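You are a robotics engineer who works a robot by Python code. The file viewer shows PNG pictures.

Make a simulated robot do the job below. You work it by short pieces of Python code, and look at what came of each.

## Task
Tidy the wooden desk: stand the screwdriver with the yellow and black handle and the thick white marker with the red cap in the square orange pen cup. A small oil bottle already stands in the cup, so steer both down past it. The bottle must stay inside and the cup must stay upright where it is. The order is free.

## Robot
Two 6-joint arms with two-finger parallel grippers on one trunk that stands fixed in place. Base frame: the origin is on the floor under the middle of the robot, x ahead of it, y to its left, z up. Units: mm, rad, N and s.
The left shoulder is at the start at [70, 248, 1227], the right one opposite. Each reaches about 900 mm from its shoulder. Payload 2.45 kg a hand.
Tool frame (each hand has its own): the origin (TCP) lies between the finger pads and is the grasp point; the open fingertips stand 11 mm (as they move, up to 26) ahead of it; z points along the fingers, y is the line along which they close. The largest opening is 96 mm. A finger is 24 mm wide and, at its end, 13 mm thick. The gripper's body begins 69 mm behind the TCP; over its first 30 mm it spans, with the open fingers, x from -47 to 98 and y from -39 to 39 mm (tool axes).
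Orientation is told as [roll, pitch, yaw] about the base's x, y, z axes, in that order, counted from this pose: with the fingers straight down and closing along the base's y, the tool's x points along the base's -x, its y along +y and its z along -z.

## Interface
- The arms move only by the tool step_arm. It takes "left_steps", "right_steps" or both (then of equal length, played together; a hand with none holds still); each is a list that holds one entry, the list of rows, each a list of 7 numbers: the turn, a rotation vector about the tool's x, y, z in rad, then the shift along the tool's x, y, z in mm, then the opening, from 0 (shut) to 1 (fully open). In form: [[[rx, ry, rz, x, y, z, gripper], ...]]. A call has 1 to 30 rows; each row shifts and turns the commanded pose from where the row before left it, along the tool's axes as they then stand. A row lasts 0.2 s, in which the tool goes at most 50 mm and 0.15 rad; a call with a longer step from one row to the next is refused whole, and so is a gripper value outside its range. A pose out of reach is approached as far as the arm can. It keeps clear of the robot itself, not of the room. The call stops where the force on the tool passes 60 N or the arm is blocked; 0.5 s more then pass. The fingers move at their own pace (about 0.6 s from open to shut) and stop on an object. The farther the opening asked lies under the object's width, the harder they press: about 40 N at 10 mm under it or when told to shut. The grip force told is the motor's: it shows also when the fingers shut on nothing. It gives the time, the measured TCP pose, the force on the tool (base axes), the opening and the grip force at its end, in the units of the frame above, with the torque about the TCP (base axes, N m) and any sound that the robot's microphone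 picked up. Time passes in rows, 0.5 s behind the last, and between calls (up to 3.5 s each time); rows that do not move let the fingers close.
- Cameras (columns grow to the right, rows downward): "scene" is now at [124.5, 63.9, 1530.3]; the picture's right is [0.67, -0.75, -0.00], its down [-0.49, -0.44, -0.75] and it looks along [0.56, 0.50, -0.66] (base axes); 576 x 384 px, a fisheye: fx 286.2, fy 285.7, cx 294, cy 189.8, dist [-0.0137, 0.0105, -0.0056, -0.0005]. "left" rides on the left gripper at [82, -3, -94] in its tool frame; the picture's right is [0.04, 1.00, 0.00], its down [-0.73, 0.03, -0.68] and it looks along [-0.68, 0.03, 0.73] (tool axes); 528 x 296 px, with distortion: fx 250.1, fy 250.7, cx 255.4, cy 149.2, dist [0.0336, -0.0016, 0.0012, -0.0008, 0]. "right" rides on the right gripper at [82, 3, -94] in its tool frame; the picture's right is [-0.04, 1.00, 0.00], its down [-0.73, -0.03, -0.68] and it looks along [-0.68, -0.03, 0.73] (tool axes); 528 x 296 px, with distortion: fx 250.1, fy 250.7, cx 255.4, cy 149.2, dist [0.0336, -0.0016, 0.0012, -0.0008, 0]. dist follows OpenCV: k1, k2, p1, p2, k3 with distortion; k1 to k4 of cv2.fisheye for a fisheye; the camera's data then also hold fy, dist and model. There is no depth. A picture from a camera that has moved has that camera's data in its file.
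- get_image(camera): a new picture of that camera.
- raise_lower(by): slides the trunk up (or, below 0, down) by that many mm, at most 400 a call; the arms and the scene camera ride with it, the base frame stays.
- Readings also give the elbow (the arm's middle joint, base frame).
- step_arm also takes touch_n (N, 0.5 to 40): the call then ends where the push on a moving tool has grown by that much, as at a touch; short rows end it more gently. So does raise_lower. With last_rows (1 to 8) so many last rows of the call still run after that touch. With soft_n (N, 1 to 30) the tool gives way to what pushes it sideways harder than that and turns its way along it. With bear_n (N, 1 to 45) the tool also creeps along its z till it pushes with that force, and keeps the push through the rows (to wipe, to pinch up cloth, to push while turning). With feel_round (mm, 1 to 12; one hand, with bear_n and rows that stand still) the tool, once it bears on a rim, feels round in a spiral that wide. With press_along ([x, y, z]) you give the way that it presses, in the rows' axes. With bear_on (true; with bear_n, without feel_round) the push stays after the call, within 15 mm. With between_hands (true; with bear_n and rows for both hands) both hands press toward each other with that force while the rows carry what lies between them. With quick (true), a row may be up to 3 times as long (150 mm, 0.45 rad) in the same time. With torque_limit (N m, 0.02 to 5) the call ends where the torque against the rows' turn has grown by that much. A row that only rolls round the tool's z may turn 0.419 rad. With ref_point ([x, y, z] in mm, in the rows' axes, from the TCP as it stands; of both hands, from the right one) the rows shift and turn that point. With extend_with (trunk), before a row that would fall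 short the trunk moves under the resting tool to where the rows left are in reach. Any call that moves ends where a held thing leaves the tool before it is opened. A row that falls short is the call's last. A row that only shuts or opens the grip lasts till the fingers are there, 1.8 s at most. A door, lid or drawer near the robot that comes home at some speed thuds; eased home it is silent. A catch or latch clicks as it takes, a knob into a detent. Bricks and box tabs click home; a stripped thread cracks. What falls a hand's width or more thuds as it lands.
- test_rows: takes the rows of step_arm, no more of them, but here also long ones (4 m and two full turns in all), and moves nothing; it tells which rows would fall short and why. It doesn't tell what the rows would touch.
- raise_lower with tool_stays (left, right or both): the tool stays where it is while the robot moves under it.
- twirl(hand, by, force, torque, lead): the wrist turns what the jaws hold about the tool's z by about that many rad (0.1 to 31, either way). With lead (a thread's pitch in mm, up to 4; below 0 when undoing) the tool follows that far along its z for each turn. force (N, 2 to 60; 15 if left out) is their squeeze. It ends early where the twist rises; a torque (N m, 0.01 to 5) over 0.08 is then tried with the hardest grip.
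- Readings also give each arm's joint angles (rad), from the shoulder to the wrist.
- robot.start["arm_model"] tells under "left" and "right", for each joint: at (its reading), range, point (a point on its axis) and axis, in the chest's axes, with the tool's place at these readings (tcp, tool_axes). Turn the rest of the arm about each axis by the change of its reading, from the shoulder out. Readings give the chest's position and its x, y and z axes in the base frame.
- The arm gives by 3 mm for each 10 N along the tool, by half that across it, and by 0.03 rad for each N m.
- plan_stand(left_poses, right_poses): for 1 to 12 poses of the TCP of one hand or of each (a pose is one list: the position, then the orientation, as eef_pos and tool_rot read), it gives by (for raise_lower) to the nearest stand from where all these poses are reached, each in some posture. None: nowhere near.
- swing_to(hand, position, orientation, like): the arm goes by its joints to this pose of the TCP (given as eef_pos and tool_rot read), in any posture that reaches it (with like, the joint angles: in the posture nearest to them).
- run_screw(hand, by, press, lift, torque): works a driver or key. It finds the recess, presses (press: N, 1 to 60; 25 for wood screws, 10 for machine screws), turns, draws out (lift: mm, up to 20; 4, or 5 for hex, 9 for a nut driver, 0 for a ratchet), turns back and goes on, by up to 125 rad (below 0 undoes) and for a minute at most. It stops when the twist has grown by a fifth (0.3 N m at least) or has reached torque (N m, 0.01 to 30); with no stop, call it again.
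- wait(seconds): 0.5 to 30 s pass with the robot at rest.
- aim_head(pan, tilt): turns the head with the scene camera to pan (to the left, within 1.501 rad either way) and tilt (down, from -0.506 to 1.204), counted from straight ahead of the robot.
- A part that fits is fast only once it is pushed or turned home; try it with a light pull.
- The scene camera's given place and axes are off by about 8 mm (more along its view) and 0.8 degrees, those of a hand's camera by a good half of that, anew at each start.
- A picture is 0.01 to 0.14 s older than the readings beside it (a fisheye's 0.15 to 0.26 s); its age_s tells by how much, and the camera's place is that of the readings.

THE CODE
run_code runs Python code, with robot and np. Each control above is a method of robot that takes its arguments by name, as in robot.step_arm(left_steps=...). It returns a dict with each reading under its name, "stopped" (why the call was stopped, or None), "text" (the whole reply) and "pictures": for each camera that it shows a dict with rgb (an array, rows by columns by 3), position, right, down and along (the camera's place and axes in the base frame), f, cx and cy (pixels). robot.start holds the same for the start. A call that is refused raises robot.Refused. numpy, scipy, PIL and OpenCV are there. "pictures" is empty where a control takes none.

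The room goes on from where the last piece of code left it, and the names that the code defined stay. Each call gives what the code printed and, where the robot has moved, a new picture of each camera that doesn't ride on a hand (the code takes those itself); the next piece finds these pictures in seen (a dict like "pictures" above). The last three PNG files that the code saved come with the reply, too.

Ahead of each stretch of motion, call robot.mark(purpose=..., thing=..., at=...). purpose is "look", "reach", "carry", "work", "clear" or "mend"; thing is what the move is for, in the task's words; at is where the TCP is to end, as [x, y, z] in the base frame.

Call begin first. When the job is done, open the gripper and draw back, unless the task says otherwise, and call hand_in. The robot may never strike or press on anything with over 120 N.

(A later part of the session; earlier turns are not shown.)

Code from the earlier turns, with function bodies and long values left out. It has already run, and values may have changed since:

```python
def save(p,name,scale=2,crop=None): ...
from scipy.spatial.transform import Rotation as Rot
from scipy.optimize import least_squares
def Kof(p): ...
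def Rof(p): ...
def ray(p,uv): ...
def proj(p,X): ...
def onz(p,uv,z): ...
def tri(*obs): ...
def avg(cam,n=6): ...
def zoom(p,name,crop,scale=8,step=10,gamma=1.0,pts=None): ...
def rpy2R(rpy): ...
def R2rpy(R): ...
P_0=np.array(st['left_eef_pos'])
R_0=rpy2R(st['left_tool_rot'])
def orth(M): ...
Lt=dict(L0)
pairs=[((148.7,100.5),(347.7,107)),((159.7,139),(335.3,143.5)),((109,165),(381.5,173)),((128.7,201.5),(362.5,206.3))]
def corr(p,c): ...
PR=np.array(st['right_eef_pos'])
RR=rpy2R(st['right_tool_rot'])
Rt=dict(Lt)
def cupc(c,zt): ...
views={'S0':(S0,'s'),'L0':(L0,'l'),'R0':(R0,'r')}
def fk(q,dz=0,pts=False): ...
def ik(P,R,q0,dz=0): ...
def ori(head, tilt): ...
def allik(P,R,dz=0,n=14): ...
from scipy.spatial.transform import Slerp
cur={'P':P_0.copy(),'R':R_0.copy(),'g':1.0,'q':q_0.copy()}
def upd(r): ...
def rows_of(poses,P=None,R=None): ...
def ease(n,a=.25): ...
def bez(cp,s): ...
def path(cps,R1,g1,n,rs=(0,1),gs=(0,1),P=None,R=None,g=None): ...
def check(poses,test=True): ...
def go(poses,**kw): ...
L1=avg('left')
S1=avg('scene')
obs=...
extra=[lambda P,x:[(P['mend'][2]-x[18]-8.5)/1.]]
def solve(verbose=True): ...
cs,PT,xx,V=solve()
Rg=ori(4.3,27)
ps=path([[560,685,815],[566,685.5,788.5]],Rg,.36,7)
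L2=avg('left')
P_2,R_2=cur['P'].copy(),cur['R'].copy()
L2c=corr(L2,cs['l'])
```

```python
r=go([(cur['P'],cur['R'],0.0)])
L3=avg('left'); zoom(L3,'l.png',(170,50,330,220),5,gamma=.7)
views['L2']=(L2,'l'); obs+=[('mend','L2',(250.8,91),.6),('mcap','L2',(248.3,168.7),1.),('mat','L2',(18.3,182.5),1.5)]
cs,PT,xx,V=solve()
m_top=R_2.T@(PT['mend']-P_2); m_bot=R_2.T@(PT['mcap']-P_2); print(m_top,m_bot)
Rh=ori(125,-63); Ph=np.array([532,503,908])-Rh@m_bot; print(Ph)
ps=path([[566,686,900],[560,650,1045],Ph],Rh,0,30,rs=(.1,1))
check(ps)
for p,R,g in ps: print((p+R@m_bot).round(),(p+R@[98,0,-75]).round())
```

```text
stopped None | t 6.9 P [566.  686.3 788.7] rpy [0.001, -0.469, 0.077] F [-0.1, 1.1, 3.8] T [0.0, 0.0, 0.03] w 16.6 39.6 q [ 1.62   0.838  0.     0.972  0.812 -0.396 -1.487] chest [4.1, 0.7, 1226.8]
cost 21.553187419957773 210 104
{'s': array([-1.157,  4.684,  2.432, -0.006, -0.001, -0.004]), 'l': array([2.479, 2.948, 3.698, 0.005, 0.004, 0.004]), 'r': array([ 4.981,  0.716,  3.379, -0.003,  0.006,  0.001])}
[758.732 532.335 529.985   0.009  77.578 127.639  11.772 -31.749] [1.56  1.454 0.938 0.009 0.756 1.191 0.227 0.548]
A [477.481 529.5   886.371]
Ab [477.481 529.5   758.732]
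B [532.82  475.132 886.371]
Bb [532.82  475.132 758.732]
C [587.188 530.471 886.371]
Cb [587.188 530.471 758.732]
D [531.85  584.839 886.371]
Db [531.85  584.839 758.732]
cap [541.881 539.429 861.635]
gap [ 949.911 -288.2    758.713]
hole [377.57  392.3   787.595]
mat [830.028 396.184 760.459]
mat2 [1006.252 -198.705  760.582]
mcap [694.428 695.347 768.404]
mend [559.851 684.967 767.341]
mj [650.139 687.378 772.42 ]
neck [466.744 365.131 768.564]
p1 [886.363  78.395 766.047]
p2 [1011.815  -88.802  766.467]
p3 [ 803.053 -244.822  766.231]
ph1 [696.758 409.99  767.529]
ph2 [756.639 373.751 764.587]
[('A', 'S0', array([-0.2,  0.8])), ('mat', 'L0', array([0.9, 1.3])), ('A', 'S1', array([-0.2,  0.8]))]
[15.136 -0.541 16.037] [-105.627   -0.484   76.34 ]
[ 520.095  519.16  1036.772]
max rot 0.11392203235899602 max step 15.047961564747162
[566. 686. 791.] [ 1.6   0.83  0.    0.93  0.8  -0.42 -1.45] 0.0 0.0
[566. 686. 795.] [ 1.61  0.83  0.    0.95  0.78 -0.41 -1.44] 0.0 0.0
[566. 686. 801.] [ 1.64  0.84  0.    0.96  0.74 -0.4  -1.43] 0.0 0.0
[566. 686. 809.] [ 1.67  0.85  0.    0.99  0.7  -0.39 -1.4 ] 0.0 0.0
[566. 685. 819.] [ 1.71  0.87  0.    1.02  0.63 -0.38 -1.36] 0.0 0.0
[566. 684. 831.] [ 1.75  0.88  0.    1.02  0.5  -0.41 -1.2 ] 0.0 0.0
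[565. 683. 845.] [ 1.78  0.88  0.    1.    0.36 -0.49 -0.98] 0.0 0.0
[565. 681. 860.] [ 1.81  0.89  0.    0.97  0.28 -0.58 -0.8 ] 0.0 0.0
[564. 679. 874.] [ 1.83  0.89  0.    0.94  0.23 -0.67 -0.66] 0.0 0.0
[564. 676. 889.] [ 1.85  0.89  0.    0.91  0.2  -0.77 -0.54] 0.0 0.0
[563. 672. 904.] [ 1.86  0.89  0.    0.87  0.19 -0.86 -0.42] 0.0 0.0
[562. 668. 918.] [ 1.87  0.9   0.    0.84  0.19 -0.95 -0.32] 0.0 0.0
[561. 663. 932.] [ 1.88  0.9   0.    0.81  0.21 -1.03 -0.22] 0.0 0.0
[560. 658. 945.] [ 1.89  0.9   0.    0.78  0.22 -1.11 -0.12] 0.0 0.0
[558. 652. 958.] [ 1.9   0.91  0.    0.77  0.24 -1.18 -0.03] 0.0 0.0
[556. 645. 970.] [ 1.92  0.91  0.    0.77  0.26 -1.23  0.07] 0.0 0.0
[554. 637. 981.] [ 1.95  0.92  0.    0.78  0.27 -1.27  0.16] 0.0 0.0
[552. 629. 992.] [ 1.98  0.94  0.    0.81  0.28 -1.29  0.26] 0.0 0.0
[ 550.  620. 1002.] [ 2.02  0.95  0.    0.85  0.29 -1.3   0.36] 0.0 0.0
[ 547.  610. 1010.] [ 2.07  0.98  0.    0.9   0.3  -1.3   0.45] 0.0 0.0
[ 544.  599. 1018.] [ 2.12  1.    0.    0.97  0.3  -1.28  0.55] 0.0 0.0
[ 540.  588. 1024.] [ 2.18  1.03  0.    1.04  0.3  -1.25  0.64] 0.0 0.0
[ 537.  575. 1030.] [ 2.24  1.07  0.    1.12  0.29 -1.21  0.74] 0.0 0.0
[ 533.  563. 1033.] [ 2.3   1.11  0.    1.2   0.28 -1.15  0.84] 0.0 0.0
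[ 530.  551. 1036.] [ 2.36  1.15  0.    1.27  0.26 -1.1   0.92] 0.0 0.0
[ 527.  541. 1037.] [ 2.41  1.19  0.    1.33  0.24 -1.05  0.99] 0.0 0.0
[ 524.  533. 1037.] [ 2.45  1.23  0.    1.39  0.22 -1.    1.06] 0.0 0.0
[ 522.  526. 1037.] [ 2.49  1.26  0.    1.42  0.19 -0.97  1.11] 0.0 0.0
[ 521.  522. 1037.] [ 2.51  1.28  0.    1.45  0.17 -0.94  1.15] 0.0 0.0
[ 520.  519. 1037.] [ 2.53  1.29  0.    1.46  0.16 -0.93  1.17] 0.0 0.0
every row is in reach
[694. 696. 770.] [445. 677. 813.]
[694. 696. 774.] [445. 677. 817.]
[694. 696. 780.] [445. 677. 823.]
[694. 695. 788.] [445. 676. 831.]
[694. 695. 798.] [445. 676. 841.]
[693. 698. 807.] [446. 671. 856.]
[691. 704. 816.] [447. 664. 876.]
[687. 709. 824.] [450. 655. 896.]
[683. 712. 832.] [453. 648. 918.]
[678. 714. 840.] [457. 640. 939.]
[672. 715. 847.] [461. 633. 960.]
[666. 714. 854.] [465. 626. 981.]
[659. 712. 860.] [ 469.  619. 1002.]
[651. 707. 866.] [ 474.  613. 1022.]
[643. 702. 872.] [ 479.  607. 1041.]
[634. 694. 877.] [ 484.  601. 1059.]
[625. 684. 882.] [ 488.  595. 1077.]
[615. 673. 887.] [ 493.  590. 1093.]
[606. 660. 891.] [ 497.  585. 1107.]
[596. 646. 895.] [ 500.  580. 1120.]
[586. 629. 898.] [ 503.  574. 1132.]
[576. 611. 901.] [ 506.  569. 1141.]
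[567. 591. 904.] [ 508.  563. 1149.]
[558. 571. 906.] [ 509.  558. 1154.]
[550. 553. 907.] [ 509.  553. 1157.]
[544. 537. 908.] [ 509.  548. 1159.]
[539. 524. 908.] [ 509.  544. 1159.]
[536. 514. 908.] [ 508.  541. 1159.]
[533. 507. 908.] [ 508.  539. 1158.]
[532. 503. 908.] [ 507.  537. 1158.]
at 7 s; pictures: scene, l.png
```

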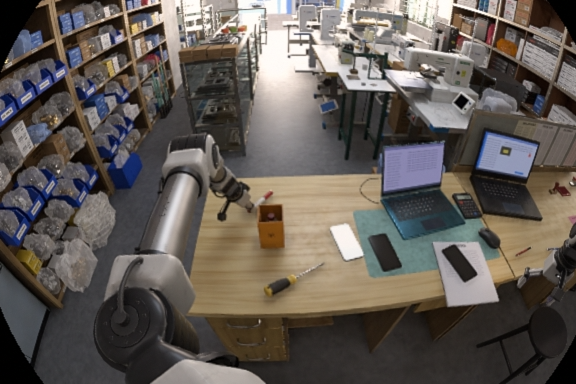

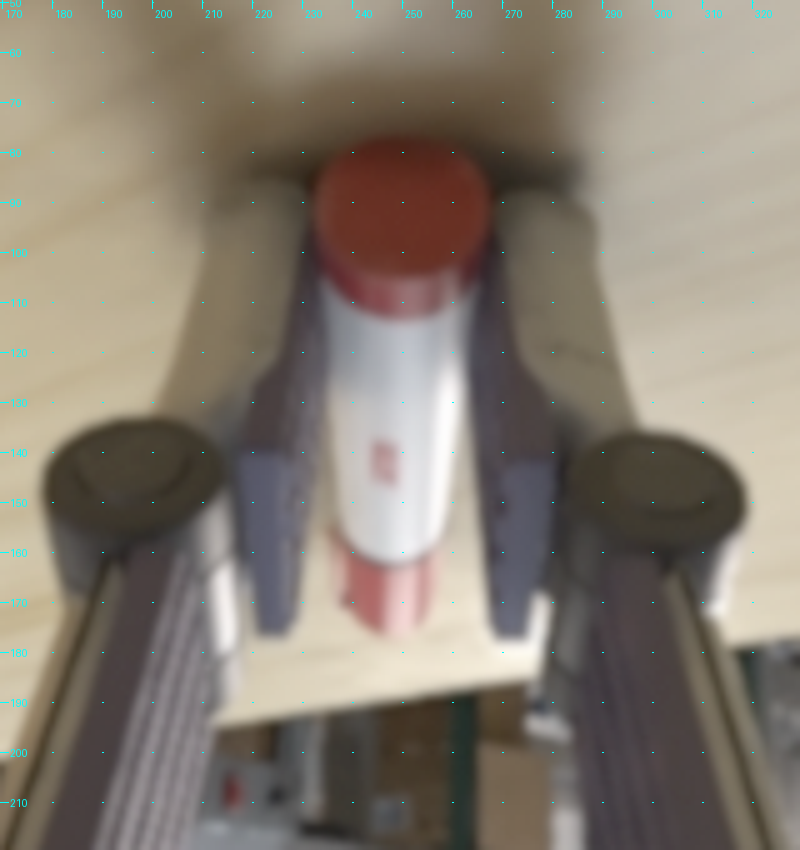

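```python
robot.mark(purpose='carry',thing='thick white marker with the red cap',at=[520,519,905])
ps=path([[566,686,910],[560,650,1065],Ph],Rh,0,25,rs=(.08,1))
r=go(ps)
L4=avg('left');S4=avg('scene');P_4,R_4=cur['P'].copy(),cur['R'].copy()
L4c=corr(L4,cs['l']); pp=proj(L4c,[PT[k] for k in ('A','B','C','D','cap')]); print(pp)
save(L4,'l2.png',2); zoom(L4,'l.png',(170,130,330,270),7,gamma=.5,pts=pp); zoom(S4,'s.png',(215,130,330,260),7,gamma=.8)
```

```text
stopped None | t 12.8 P [ 520.3  519.4 1036.3] rpy [-0.005, 1.104, 2.169] F [0.1, 0.5, -0.4] T [0.0, 0.01, -0.02] w 16.6 39.8 q [ 2.573  1.328  0.     1.485  0.096 -0.918  1.208] chest [5.7, 2.5, 1226.6]
[[276.01  229.945]
 [261.662 157.035]
 [190.809 168.288]
 [197.484 244.965]
 [221.088 203.621]]
at 13 s; pictures: scene, l2.png, l.png, s.png
```

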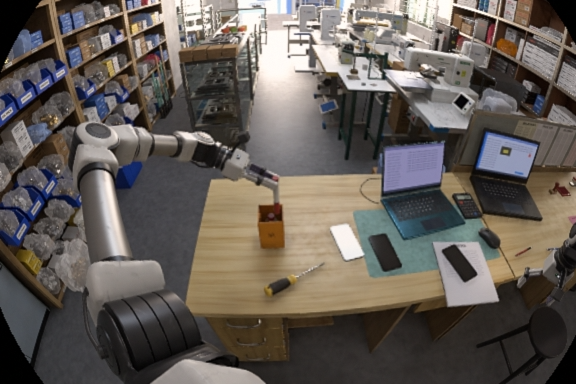

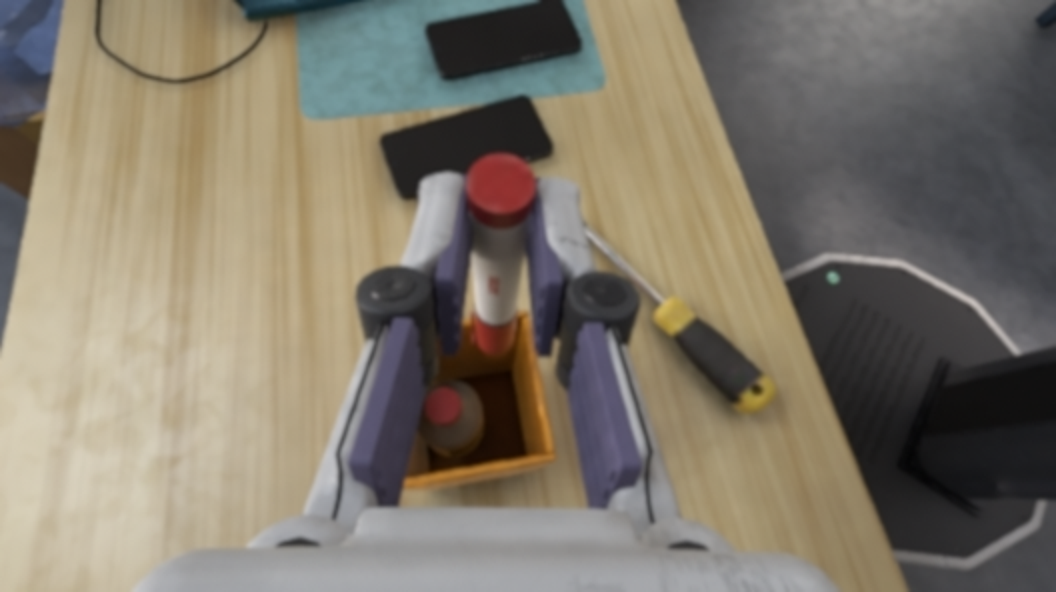

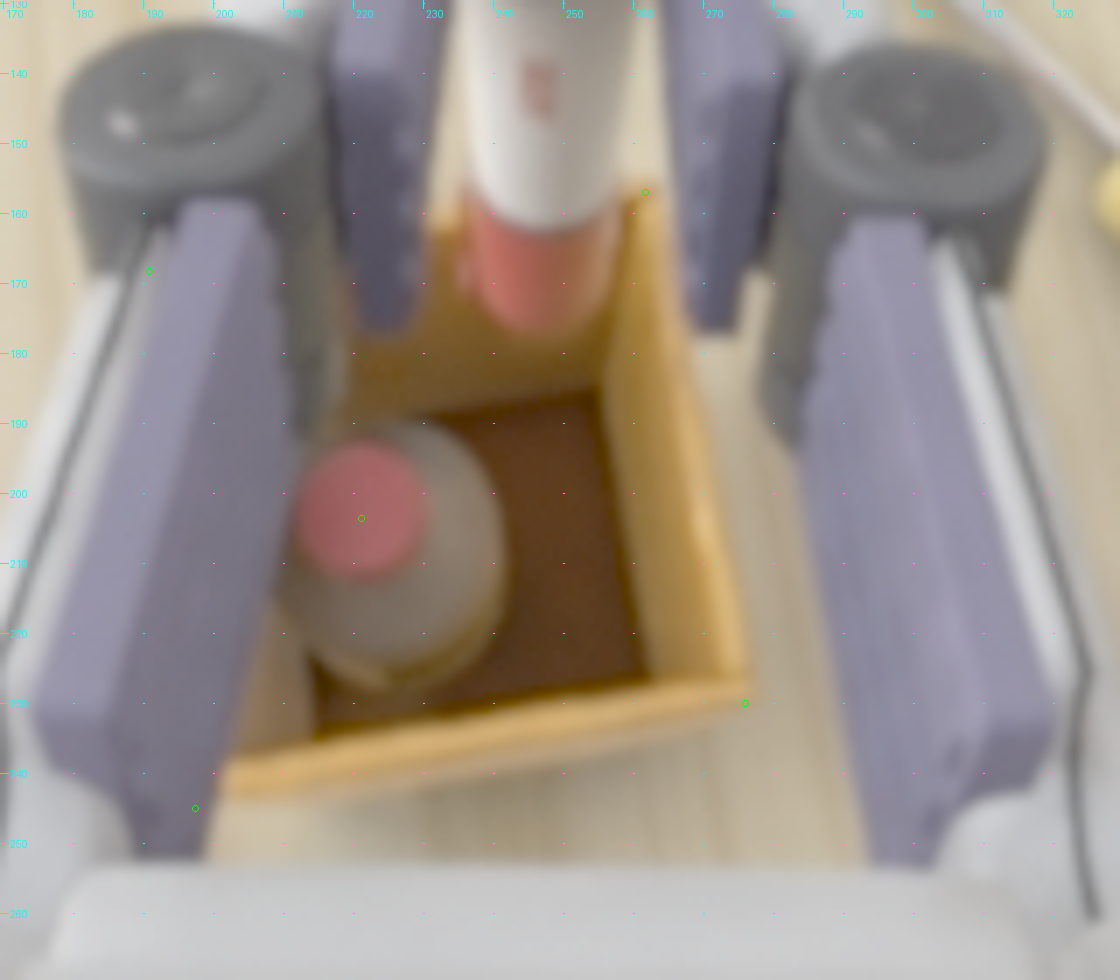

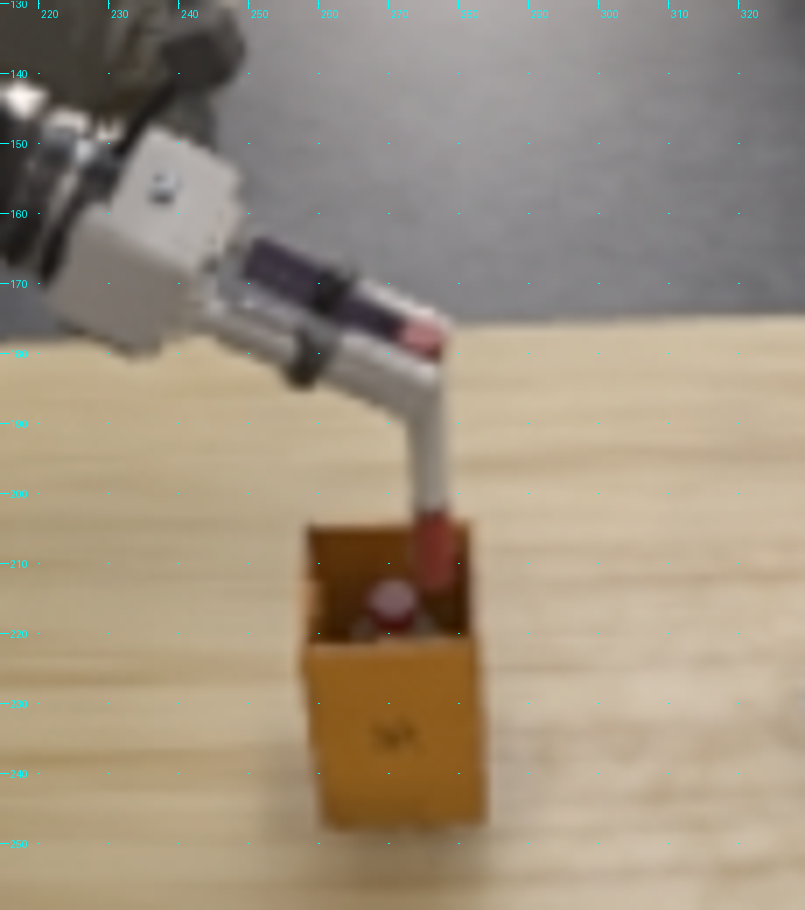

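```python
views['L4']=(L4,'l'); obs+=[('A','L4',(277,229),1),('B','L4',(263,155.7),1),('cap','L4',(221.2,202),.7),('hole','L4',(378.5,194.5),1),('neck','L4',(332,150.5),1.5),('mat','L4',(152.5,57.5),1.5)]
cs,PT,xx,V=solve()
cc=np.array([xx[19],xx[20],0]); a=xx[21]+np.pi/4; es=np.array([np.cos(a),np.sin(a),0]); et=np.array([np.sin(a),-np.cos(a),0]); ZT=xx[18]; ZR=ZT+xx[23]
def tocup(X): X=np.array(X); return np.array([(X-cc)@es,(X-cc)@et,X[2]]).round(1)
def fromcup(s,t,z): return cc+s*es+t*et+[0,0,z]
v=V['L4']
print('inner rim',[tocup(onz(v,u,ZR)) for u in ((273,226.5),(260,158.5),(203,238.7),(232,163))])
for z in (ZT+3,ZT+10): print('floor',[tocup(onz(v,u,z)) for u in ((255.5,185),(262,226),(214,235),(229,189))])
for z in (825,835): print('body',[tocup(onz(v,u,z)) for u in ((241.5,207),(226,189.5),(225,223.5),(209,210))])
print('cap',tocup(PT['cap']),[tocup(onz(v,u,PT['cap'][2])) for u in ((230.3,202),(212,202))])
print('marker',tocup(P_4+R_4@m_top),tocup(P_4+R_4@m_bot), tocup(tri((v,(246.7,168.5)),(corr(S4,cs['s']),(276.6,211.7)))[0]))
l=corr(Lt,cs['l'])
for uv,x in (((177.7,146),14),((319,149),14),((210,92),11),((289.5,96),11)):
    o,d=ray(l,uv); print(o+d*(x-o[0])/d[0])
zoom(L4,'l.png',(280,100,400,220),8,gamma=.8)
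```

```text
cost 22.81730511669012 228 110
{'s': array([-1.085,  4.636,  2.412, -0.006, -0.001, -0.004]), 'l': array([2.687, 2.86 , 3.636, 0.004, 0.002, 0.004]), 'r': array([ 4.886,  0.757,  3.332, -0.003,  0.006,  0.001])}
[759.128 532.201 529.443   0.007  77.617 127.616  11.777 -31.783] [1.377 1.034 0.745 0.008 0.69  1.173 0.23  0.545]
A [477.319 529.033 886.744]
Ab [477.319 529.033 759.128]
B [532.611 474.562 886.744]
Bb [532.611 474.562 759.128]
C [587.082 529.854 886.744]
Cb [587.082 529.854 759.128]
D [531.79  584.325 886.744]
Db [531.79  584.325 759.128]
cap [542.978 539.046 861.106]
gap [ 949.28  -287.971  759.137]
hole [377.513 391.928 787.805]
mat [829.541 395.618 760.922]
mat2 [1005.549 -198.606  760.999]
mcap [694.643 694.928 768.627]
mend [559.617 684.846 767.649]
mj [649.928 686.447 772.963]
neck [465.876 364.852 770.24 ]
p1 [885.291  77.721 767.279]
p2 [1009.998  -89.147  767.84 ]
p3 [ 802.141 -244.636  767.436]
ph1 [696.188 409.316 768.408]
ph2 [755.89  373.056 765.594]
[('A', 'S0', array([-0.3,  0.8])), ('p2', 'L0', array([ 0.2, -1.1])), ('mat', 'L0', array([1.1, 1.1])), ('A', 'S1', array([-0.2,  0.8]))]
inner rim [array([-35.3, -35.9, 886.7]), array([-35.3,  36.4, 886.7]), array([ 34.2, -35.1, 886.7]), array([ -4.2,  36.3, 886.7])]
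floor [array([-34.2,  34.9, 762.1]), array([-33.1, -26.8, 762.1]), array([ 37.6, -26.9, 762.1]), array([  7.4,  35.6, 762.1])]
floor [array([-33.7,  33.4, 769.1]), array([-32.6, -27.2, 769.1]), array([ 36.8, -27.2, 769.1]), array([  7.1,  34.1, 769.1])]
body [array([ -7.3,  -3.3, 825. ]), array([  9.,  22., 825.]), array([ 15.7, -19.4, 825. ]), array([ 33.2,   0.1, 825. ])]
body [array([ -7.3,  -4.7, 835. ]), array([  8.5,  19.9, 835. ]), array([ 15. , -20.3, 835. ]), array([ 32. ,  -1.4, 835. ])]
cap [ 14.4   0.9 861.1] [array([  4.3,  -0.6, 861.1]), array([ 24.6,   2.9, 861.1])]
marker [ -19.    19.4 1042.6] [-18.6  19.  907.6] [-18.   21.  908.8]
[ 14.    -26.484 -23.107]
[ 14.    26.89 -22.76]
[ 11.    -20.577  22.28 ]
[11.    20.553 20.859]
at 13 s; pictures: l.png
```

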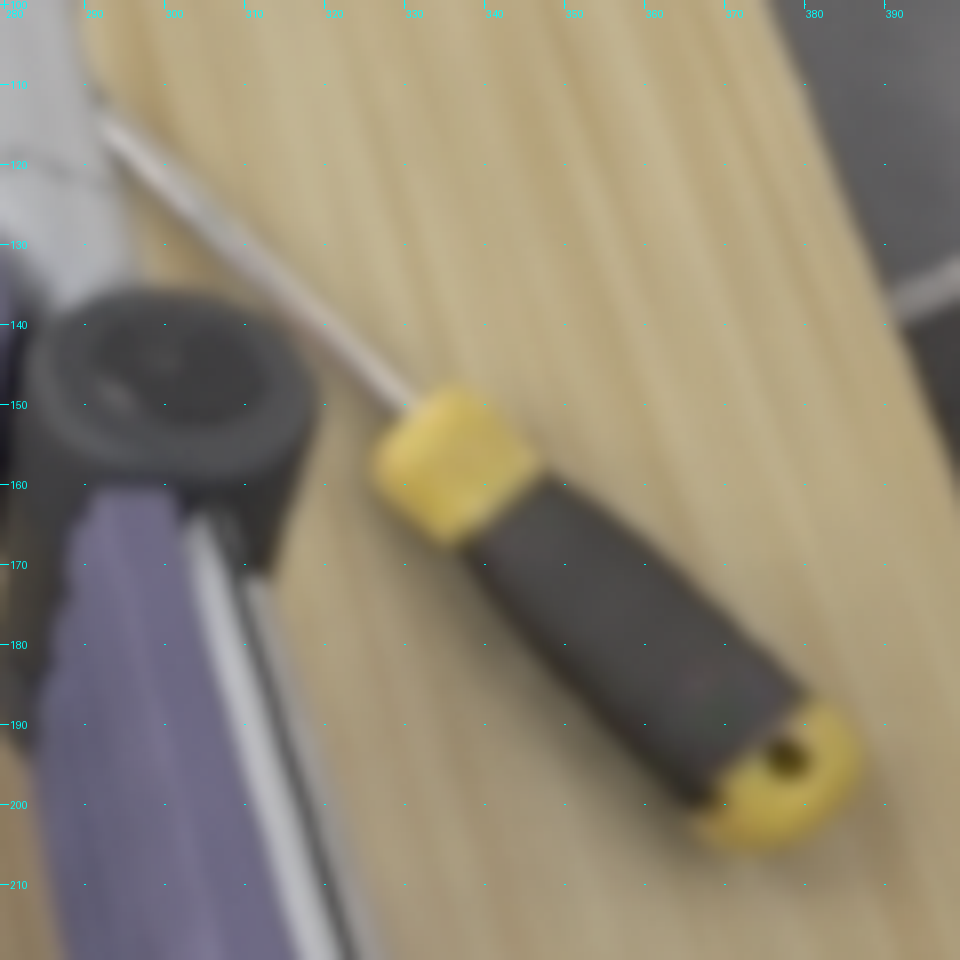

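```python
hc=np.degrees(np.arctan2(-et[1],-et[0]))
Ri=Rot.from_rotvec(np.cross([0,0,1],es)*np.radians(8)).as_matrix()@ori(hc,-63.4)
Pi=fromcup(-23,20.5,790)-Ri@m_bot
print(tocup(Pi+Ri@m_top),[tocup(Pi+Ri@t) for t in ([-12,21,26],[-12,-21,26],[-14,27,-20],[-47,39,-69])])
ps=path([(cur['P']+Pi)/2-3*es,Pi],Ri,0,11,rs=(0,.9))
for p,R,g in ps: print(tocup(p+R@m_bot),tocup(p+R@m_top))
t=robot.test_rows(left_steps=[rows_of(ps)])['text']; print(t)
if 'every row' in t:
    r=go(ps)
    L5=avg('left');S5=avg('scene');P_5,R_5=cur['P'].copy(),cur['R'].copy()
    pp=proj(corr(L5,cs['l']),[PT[k] for k in ('A','B','C','D','cap')]); print(pp)
    zoom(L5,'l.png',(130,50,350,250),5,gamma=.55,pts=pp); zoom(S5,'s.png',(215,160,310,260),9,gamma=.8)
```

```text
[ -4.2  20.7 923.7] [array([-29.5,  17.4, 898.2]), array([ 12.1,  17.4, 892.4]), array([-32.8, -24.6, 917.7]), array([-45.7, -83.2, 911.9])]
[-19.  19. 904.] [ -18.7   19.5 1039. ]
[-19.8  19.  895.4] [ -18.    19.6 1030.4]
[-20.9  19.1 882.5] [ -16.7   19.8 1017.4]
[-21.9  19.2 868.9] [ -15.3   19.9 1003.7]
[-22.8  19.3 855.3] [-13.7  20.1 990. ]
[-23.5  19.5 841.8] [-11.9  20.2 976.3]
[-24.   19.8 828.3] [-10.   20.4 962.5]
[-24.4  20.1 814.8] [ -7.9  20.5 948.8]
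[-24.5  20.4 802.1] [ -5.7  20.6 935.8]
[-23.5  20.5 793.6] [ -4.6  20.6 927.2]
[-23.   20.5 790. ] [ -4.2  20.7 923.7]
every row is in reach
stopped None | t 16.1 P [526.9 526.4 918.4] rpy [0.315, 1.086, 2.648] F [0.6, -0.4, 0.2] T [-0.01, -0.01, -0.02] w 16.6 39.8 q [ 1.984  1.089  0.     1.367  0.86  -0.995  0.764] chest [6.0, 2.4, 1226.6]
[[297.218 223.957]
 [292.117 105.303]
 [174.073  91.908]
 [154.196 219.865]
 [208.266 164.014]]
at 16 s; pictures: scene, l.png, s.png
```

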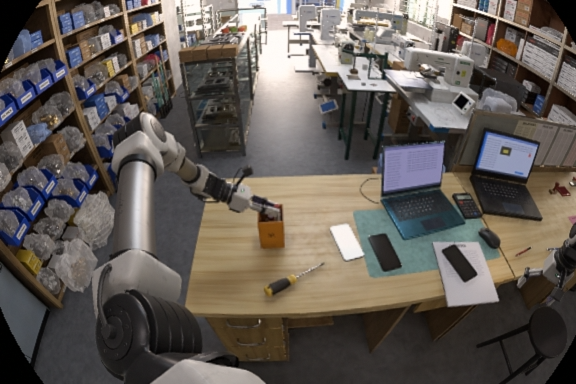

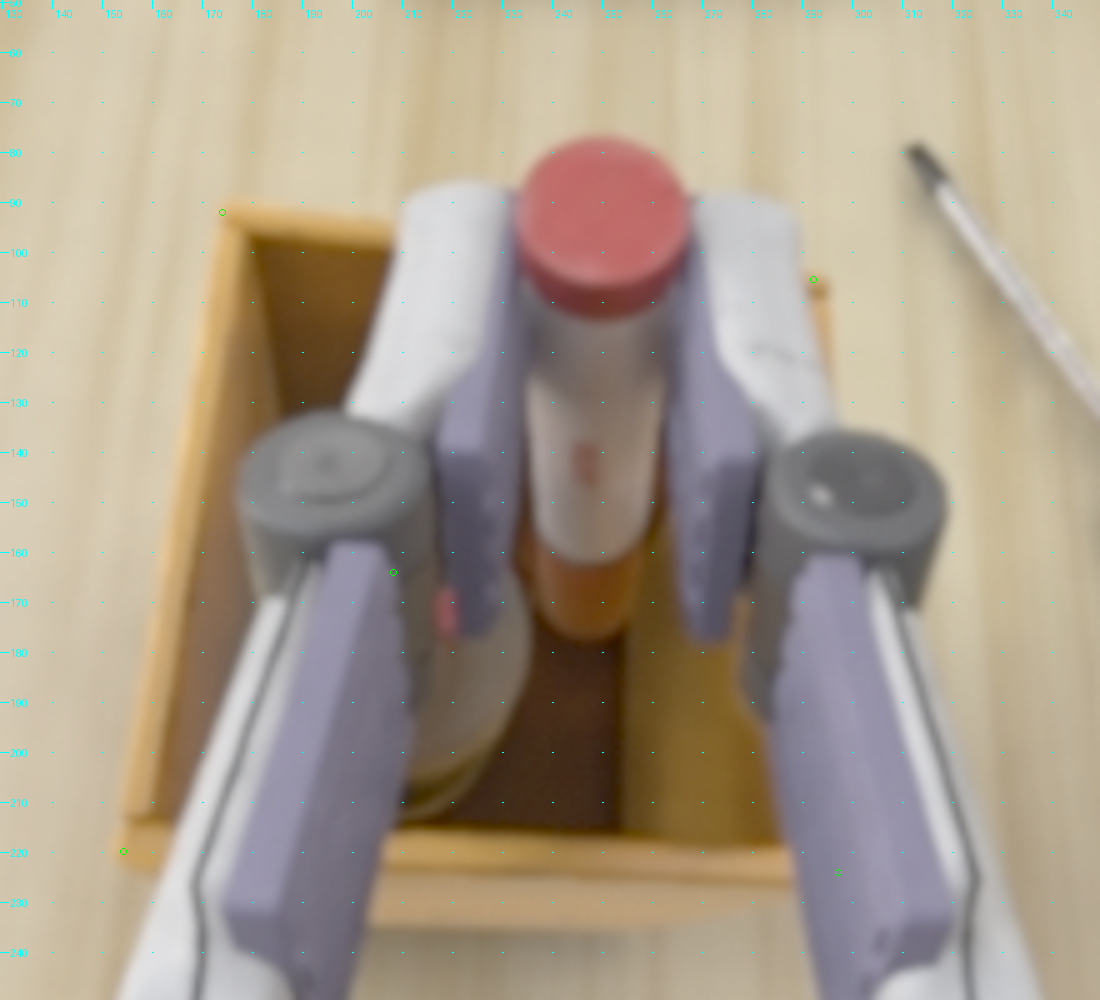

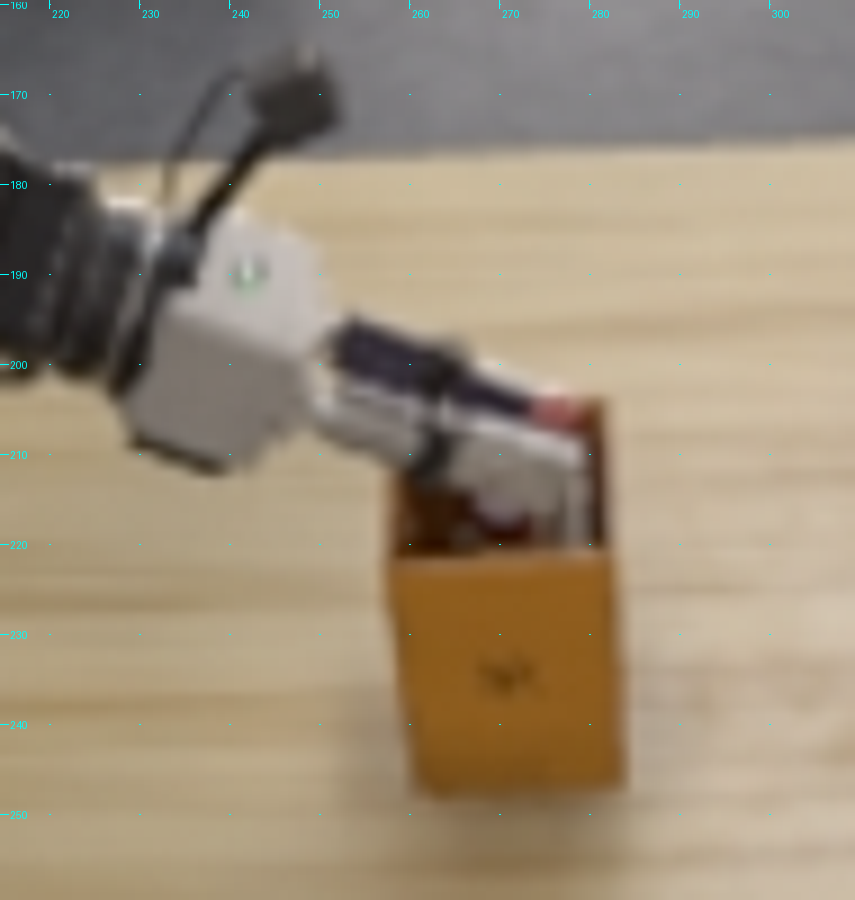

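```python
Pe=fromcup(-23,20.5,764.5)-Ri@m_bot
ps=path([Pe],Ri,0,6)
r=go(ps,touch_n=4); print(tocup(cur['P']+cur['R']@m_bot))
L6=avg('left');pp=proj(corr(L6,cs['l']),[PT[k] for k in ('A','B','C','D','cap')])
zoom(L6,'l.png',(130,50,350,250),4,gamma=.55,pts=pp); zoom(L5,'l2.png',(295,65,455,250),6,gamma=.8)
```

```text
stopped None | t 18.1 P [528.6 526.3 890.7] rpy [0.302, 1.09, 2.638] F [-0.9, -0.6, -1.0] T [0.02, 0.02, 0.0] w 16.6 39.4 q [ 1.857  1.026  0.     1.318  0.991 -1.061  0.677] chest [5.9, 2.4, 1226.6]
[-21.9  21.  763.3]
at 18 s; pictures: scene, l.png, l2.png
```

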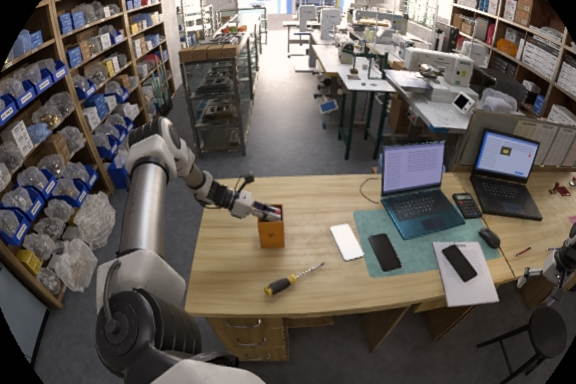

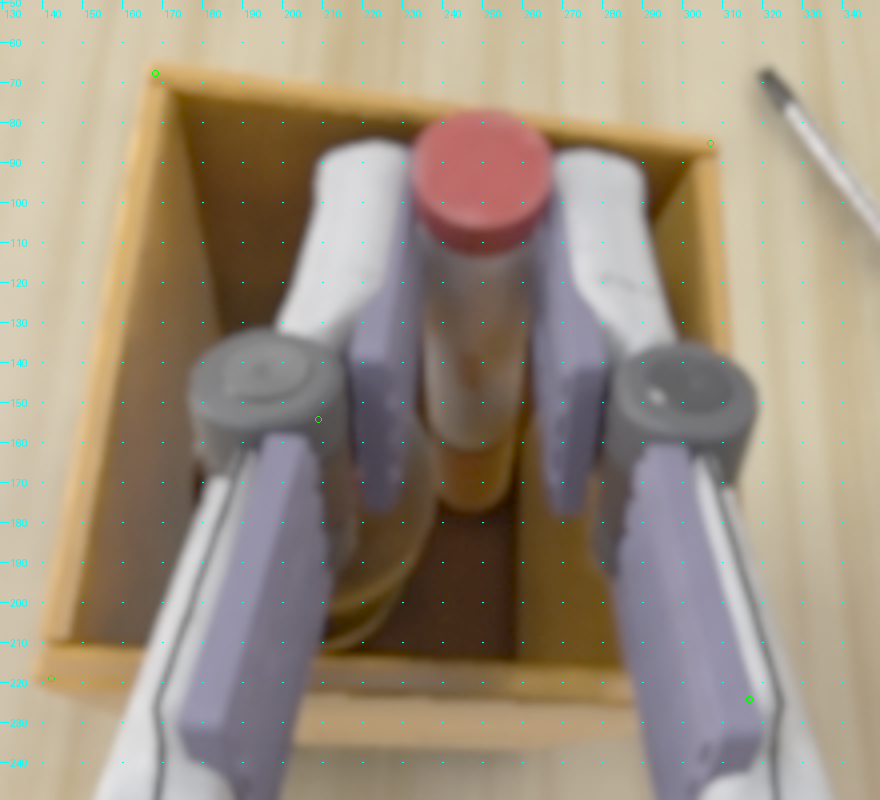

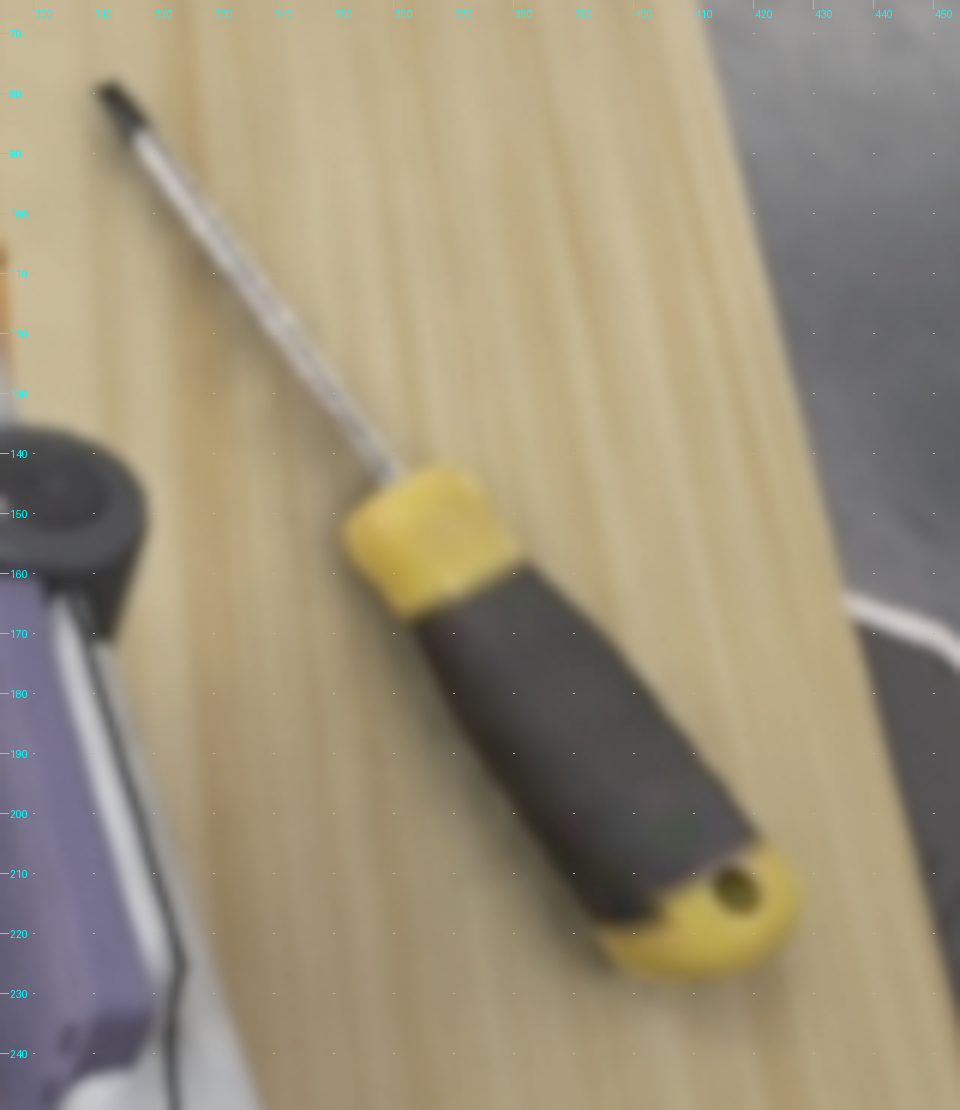

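```python
views['L5']=(L5,'l'); views['L6']=(L6,'l')
obs+=[('B','L5',(295,105.5),1),('C','L5',(173,90.5),1),('D','L5',(152.5,222),1.5),('hole','L5',(417,212.7),.8),('neck','L5',(360.5,147),1.5),('tip','L5',(310.7,78.8),.8),('tip','L6',(320.3,66.8),.8),('tip','S0',(324,262.3),.6),
('B','L6',(309,84.7),1),('C','L6',(166.7,65),1),('D','L6',(138,220.5),1.5)]
cs,PT,xx,V=solve()
cc=np.array([xx[19],xx[20],0]); a=xx[21]+np.pi/4; es=np.array([np.cos(a),np.sin(a),0]); et=np.array([np.sin(a),-np.cos(a),0]); ZT=xx[18]; ZR=ZT+xx[23]
# handle silhouettes -> axis and radii
def axdist(v,uv,p0,d):
    o,r=ray(v,uv); n=np.cross(r,d); n/=np.linalg.norm(n)
    ab=np.linalg.lstsq(np.array([d,-r]).T,o-p0,rcond=None)[0]; return round(ab[0],1),round((o-p0)@n,1)
d=PT['neck']-PT['tip']; print(np.linalg.norm(d)); d/=np.linalg.norm(d); print(d)
for vn,us in (('L5',[(351.5,153),(372,144),(363,167.5),(381.5,158),(374,190),(402,180),(394,218),(421,204),(428,215),(417,226.5)]),('L0',[(126,80),(150.5,80),(126.5,71),(149,73),(121,45),(153.5,45),(118.5,12),(155,16)]),('L4',[(326,158),(337,147.7),(349,183),(365,172),(367,201),(381,187),(383.5,202)])):
    print(vn,[axdist(V[vn],u,PT['tip'],d) for u in us])
```

```text
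cost 28.445393312619146 262 125
{'s': array([-1.069,  4.348,  2.001, -0.006, -0.001, -0.003]), 'l': array([2.723, 2.88 , 3.819, 0.004, 0.002, 0.003]), 'r': array([ 4.753,  0.745,  3.345, -0.003,  0.007,  0.001])}
[759.683 532.059 529.705   0.003  78.307 127.953  11.754 -31.74 ] [1.267 0.67  0.531 0.005 0.559 1.188 0.231 0.537]
A [476.688 529.53  887.636]
Ab [476.688 529.53  759.683]
B [532.234 474.334 887.636]
Bb [532.234 474.334 759.683]
C [587.43  529.88  887.636]
Cb [587.43  529.88  759.683]
D [531.884 585.076 887.636]
Db [531.884 585.076 759.683]
cap [542.434 539.156 861.905]
gap [ 948.758 -287.519  759.689]
hole [377.37  392.122 788.605]
mat [829.115 396.102 761.374]
mat2 [1004.994 -198.243  761.548]
mcap [694.083 694.968 769.084]
mend [559.179 684.823 768.188]
mj [649.598 686.675 773.524]
neck [464.858 365.582 771.54 ]
p1 [885.156  78.031 767.629]
p2 [1009.807  -88.794  768.165]
p3 [ 801.968 -244.346  767.761]
ph1 [695.935 409.625 768.968]
ph2 [755.642 373.383 766.138]
tip [570.177 335.724 761.141]
[('A', 'S0', array([-0.4,  0.7])), ('D', 'L0', array([-0. ,  0.9])), ('Bb', 'L0', array([ 0.3, -0.9])), ('Db', 'L0', array([1. , 0.1])), ('p2', 'L0', array([ 0.2, -1.3])), ('mat', 'L0', array([1.1, 1. ])), ('A', 'S1', array([-0.4,  0.7])), ('B', 'L5', array([-1.4, -0.2])), ('neck', 'L5', array([-0.3, -2.6]))]
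109.96219998514698
[-0.958  0.272  0.095]
L5 [(np.float64(113.2), np.float64(14.0)), (np.float64(117.0), np.float64(-10.9)), (np.float64(134.8), np.float64(13.1)), (np.float64(136.3), np.float64(-9.8)), (np.float64(162.8), np.float64(18.0)), (np.float64(167.8), np.float64(-12.7)), (np.float64(198.3), np.float64(18.3)), (np.float64(197.8), np.float64(-12.8)), (np.float64(210.1), np.float64(-11.5)), (np.float64(215.6), np.float64(4.3))]
L0 [(np.float64(120.8), np.float64(-12.9)), (np.float64(124.0), np.float64(13.0)), (np.float64(133.0), np.float64(-11.7)), (np.float64(133.5), np.float64(11.3)), (np.float64(163.8), np.float64(-15.1)), (np.float64(169.3), np.float64(15.5)), (np.float64(196.8), np.float64(-14.8)), (np.float64(199.9), np.float64(16.5))]
L4 [(np.float64(112.4), np.float64(13.4)), (np.float64(112.5), np.float64(-10.4)), (np.float64(164.1), np.float64(15.9)), (np.float64(167.6), np.float64(-12.6)), (np.float64(199.7), np.float64(16.2)), (np.float64(197.6), np.float64(-12.6)), (np.float64(214.9), np.float64(0.5))]
at 18 s; pictures: none, as the robot has not moved
```

```python
sd_d=np.array([-0.9585,0.2725,0.080]); sd_d/=np.linalg.norm(sd_d); sd_tip=PT['tip']+[0,0,.3]
hs=np.degrees(np.arctan2(-sd_d[1],-sd_d[0])); G=sd_tip+180*sd_d
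Rs=ori(hs,29); Ps=G-17.2*Rs[:,2]; print(hs,G,Ps)
Ppre=Ps+[0,0,50]-np.array([np.cos(np.radians(hs)),np.sin(np.radians(hs)),0])*15
def hull(g):
    w=48*g; return np.array([[x,y,26] for x in(-12,12) for y in(-w-13,w+13)]+[[x,y,-25] for x in(-14,14) for y in(-w-20,w+20)]+[[x,y,z] for x in(-47,47) for y in(-42,42) for z in (-69,-120)]+[[100,y,z] for y in(-25,25) for z in(-69,-115)]+[[x,y,-210] for x in(-45,45) for y in(-55,55)])
def cupdist(X):
    c=np.array([tocup(x) for x in X]); e=np.maximum(0,np.c_[np.abs(c[:,:2])-39,c[:,2]-900]); return np.linalg.norm(e,axis=1).min().round()
up=cur['R']@(m_top-m_bot); up/=np.linalg.norm(up)
P1=cur['P']+up*42
pa=[(cur['P'],cur['R'],.26)]+[(cur['P']+up*h,cur['R'],.26) for h in (4,13,26,42)]
sl=Slerp([0,1],Rot.from_matrix([cur['R'],Rs])); n=23
ss=ease(n,.12)
pb=[(bez([P1,P1+up*70,Ppre+[0,20,140],Ppre],s),sl(s).as_matrix(),.26+(.6-.26)*s) for s in ss]
ps=pa+pb; check(ps); print([cupdist(p+hull(g)@R.T) for p,R,g in ps])
```

```text
-15.87036528623768 [397.594 384.789 775.846] [389.573 387.069 790.889]
max rot 0.14028885252526105 max step 18.149086961484045
[529. 526. 891.] [ 1.82  1.01  0.    1.28  1.02 -1.09  0.68] 0.0 0.26
[529. 527. 895.] [ 1.84  1.01  0.    1.29  1.   -1.08  0.69] 0.0 0.26
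[530. 528. 904.] [ 1.88  1.03  0.    1.3   0.97 -1.06  0.71] 0.0 0.26
[531. 529. 916.] [ 1.93  1.06  0.    1.32  0.91 -1.04  0.75] 0.0 0.26
[533. 530. 932.] [ 2.    1.08  0.    1.34  0.84 -1.    0.8 ] 0.0 0.26
[533. 531. 935.] [ 2.01  1.08  0.    1.34  0.82 -1.01  0.79] 0.0 0.26
[533. 531. 941.] [ 2.03  1.09  0.    1.33  0.76 -1.01  0.76] 0.0 0.27
[531. 529. 949.] [ 2.08  1.09  0.    1.33  0.66 -1.    0.71] 0.0 0.29
[527. 526. 956.] [ 2.13  1.1   0.    1.34  0.56 -0.98  0.66] 0.0 0.31
[521. 522. 961.] [ 2.18  1.12  0.    1.37  0.45 -0.96  0.61] 0.0 0.32
[513. 517. 966.] [ 2.25  1.14  0.    1.41  0.32 -0.92  0.57] 0.0 0.34
[505. 510. 969.] [ 2.32  1.17  0.    1.47  0.18 -0.87  0.55] 0.0 0.36
[495. 502. 970.] [ 2.4   1.21  0.    1.53  0.01 -0.83  0.55] 0.0 0.37
[485. 494. 971.] [ 2.48  1.26  0.    1.6  -0.19 -0.79  0.57] 0.0 0.39
[474. 485. 970.] [ 2.57  1.32  0.    1.67 -0.43 -0.76  0.64] 0.0 0.41
[462. 476. 967.] [ 2.69  1.43  0.    1.75 -0.72 -0.79  0.76] 0.0 0.42
[450. 466. 963.] [ 2.84  1.57  0.    1.82 -1.04 -0.9   0.88] 2.9 0.44
[439. 456. 957.] [ 2.84  1.57  0.    1.88 -1.14 -0.9   0.86] 8.3 0.45
[428. 447. 950.] [ 2.83  1.57  0.    1.95 -1.26 -0.89  0.84] 12.6 0.47
[417. 437. 942.] [ 2.8   1.57  0.    2.02 -1.39 -0.87  0.84] 15.7 0.49
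[407. 428. 931.] [ 2.77  1.57  0.    2.09 -1.54 -0.84  0.86] 17.1 0.5
[398. 419. 920.] [ 2.73  1.57  0.    2.16 -1.71 -0.81  0.88] 16.7 0.52
[390. 412. 907.] [ 2.66  1.57  0.    2.23 -1.9  -0.78  0.91] 14.1 0.54
[383. 405. 892.] [ 2.59  1.57  0.    2.28 -2.1  -0.75  0.93] 9.2 0.55
[379. 399. 875.] [ 2.51  1.57  0.    2.31 -2.3  -0.71  0.96] 2.0 0.57
[376. 394. 858.] [ 2.61  1.85  0.    2.32 -2.34 -0.92  0.65] 0.0 0.59
[375. 392. 846.] [ 2.63  1.97  0.    2.31 -2.41 -0.98  0.51] 0.0 0.6
[375. 391. 841.] [ 2.64  2.01  0.    2.31 -2.43 -1.    0.46] 0.0 0.6
left hand would fall short: row 17, 18, 19, 20, 22 (row 17: the arm can't take that pose from this posture; short by 9.0 mm and 0.07 rad; another posture of the arm reaches the last pose; with extend_with the robot looks for a place from which the rows are in reach)
[np.float64(0.0), np.float64(0.0), np.float64(0.0), np.float64(0.0), np.float64(7.0), np.float64(10.0), np.float64(17.0), np.float64(24.0), np.float64(28.0), np.float64(31.0), np.float64(33.0), np.float64(37.0), np.float64(41.0), np.float64(46.0), np.float64(52.0), np.float64(59.0), np.float64(66.0), np.float64(74.0), np.float64(82.0), np.float64(91.0), np.float64(98.0), np.float64(105.0), np.float64(111.0), np.float64(115.0), np.float64(120.0), np.float64(122.0), np.float64(122.0), np.float64(122.0)]
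at 18 s; pictures: scene
```

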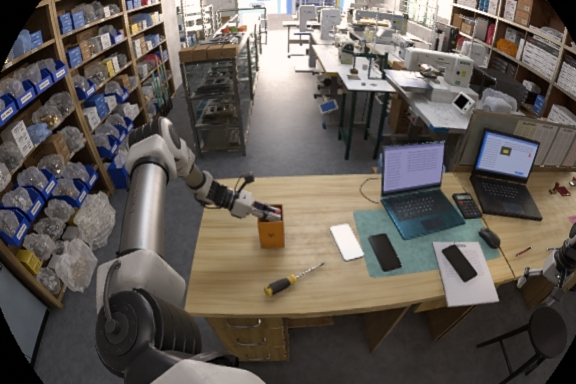

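```python
print('pre',allik(Ppre,Rs,n=20)); print('grasp',allik(Ps,Rs,n=20))
tip_t=Rs.T@(sd_tip-Ps); d_t=Rs.T@(-sd_d); print(tip_t,d_t)
tl=np.degrees(np.arctan2(-d_t[0],d_t[2])); print(tl)
for h in (-135,-110,-90,-70,-45,110,125,140):
    R=ori(h,-tl); print(h,'hover',allik(fromcup(-17,-17,915)-R@tip_t,R,n=8),'\n   down',allik(fromcup(-17,-17,763)-R@tip_t,R,n=8))
```

```text
pre [array([ 2.087,  1.134,  0.   ,  2.309, -0.057,  0.608, -1.332])]
grasp [array([ 2.745,  2.3  ,  0.   ,  2.175, -2.47 , -1.103,  0.18 ]), array([ 1.832,  0.841,  0.   ,  2.175, -0.409,  0.699, -0.773]), array([ 1.831,  0.841,  0.   ,  2.175,  2.732, -0.7  ,  2.369]), array([ 2.744,  2.3  ,  0.   ,  2.175,  0.672,  1.102, -2.961])]
[-149.943    0.     116.784] [-0.833 -0.     0.553]
56.41000464329841
-135 hover [array([ 2.722,  0.91 ,  0.   ,  2.303, -2.481, -1.197, -0.911]), array([2.723, 0.912, 0.   , 2.303, 0.66 , 1.197, 2.229])] 
   down [array([ 2.162,  0.741,  0.   ,  2.18 , -2.802, -1.221, -0.38 ]), array([2.163, 0.742, 0.   , 2.18 , 0.339, 1.221, 2.76 ])]
-110 hover [array([2.526, 0.474, 0.   , 2.137, 1.138, 1.147, 2.596]), array([ 2.525,  0.474,  0.   ,  2.136, -2.003, -1.146, -0.545])] 
   down [array([ 2.088,  0.412,  0.   ,  2.021, -2.201, -1.122, -0.17 ]), array([2.089, 0.412, 0.   , 2.022, 0.94 , 1.122, 2.971])]
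-90 hover [array([ 2.419,  0.327,  0.   ,  1.918, -1.578, -1.174, -0.563]), array([2.419, 0.327, 0.   , 1.918, 1.564, 1.174, 2.578])] 
   down [array([ 2.038,  0.293,  0.   ,  1.808, -1.705, -1.071, -0.274]), array([2.039, 0.293, 0.   , 1.809, 1.436, 1.071, 2.868])]
-70 hover [array([ 2.308,  0.286,  0.   ,  1.653, -1.235, -1.323, -0.625]), array([2.309, 0.286, 0.   , 1.654, 1.907, 1.323, 2.517])] 
   down [array([ 1.966,  0.261,  0.   ,  1.543, -1.274, -1.166, -0.435]), array([1.966, 0.261, 0.   , 1.544, 1.867, 1.166, 2.707])]
-45 hover [array([2.153, 0.309, 0.   , 1.28 , 2.208, 1.604, 2.503]), array([ 2.152,  0.309,  0.   ,  1.279, -0.934, -1.605, -0.639])] 
   down [array([1.833, 0.288, 0.   , 1.153, 2.255, 1.431, 2.595]), array([ 1.833,  0.288,  0.   ,  1.152, -0.886, -1.431, -0.547])]
110 hover [array([ 2.567,  1.166,  0.   ,  1.269,  0.025, -1.303,  1.223])] 
   down [array([ 1.997,  1.031,  0.   ,  1.141,  0.465, -1.275,  0.76 ]), array([ 1.998,  1.031,  0.   ,  1.142, -2.677,  1.274, -2.381])]
125 hover [] 
   down [array([ 2.238,  1.217,  0.   ,  1.384,  0.341, -0.926,  0.927]), array([ 2.239,  1.218,  0.   ,  1.385, -2.802,  0.925, -2.214])]
140 hover [] 
   down []
at 18 s; pictures: none, as the robot has not moved
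```

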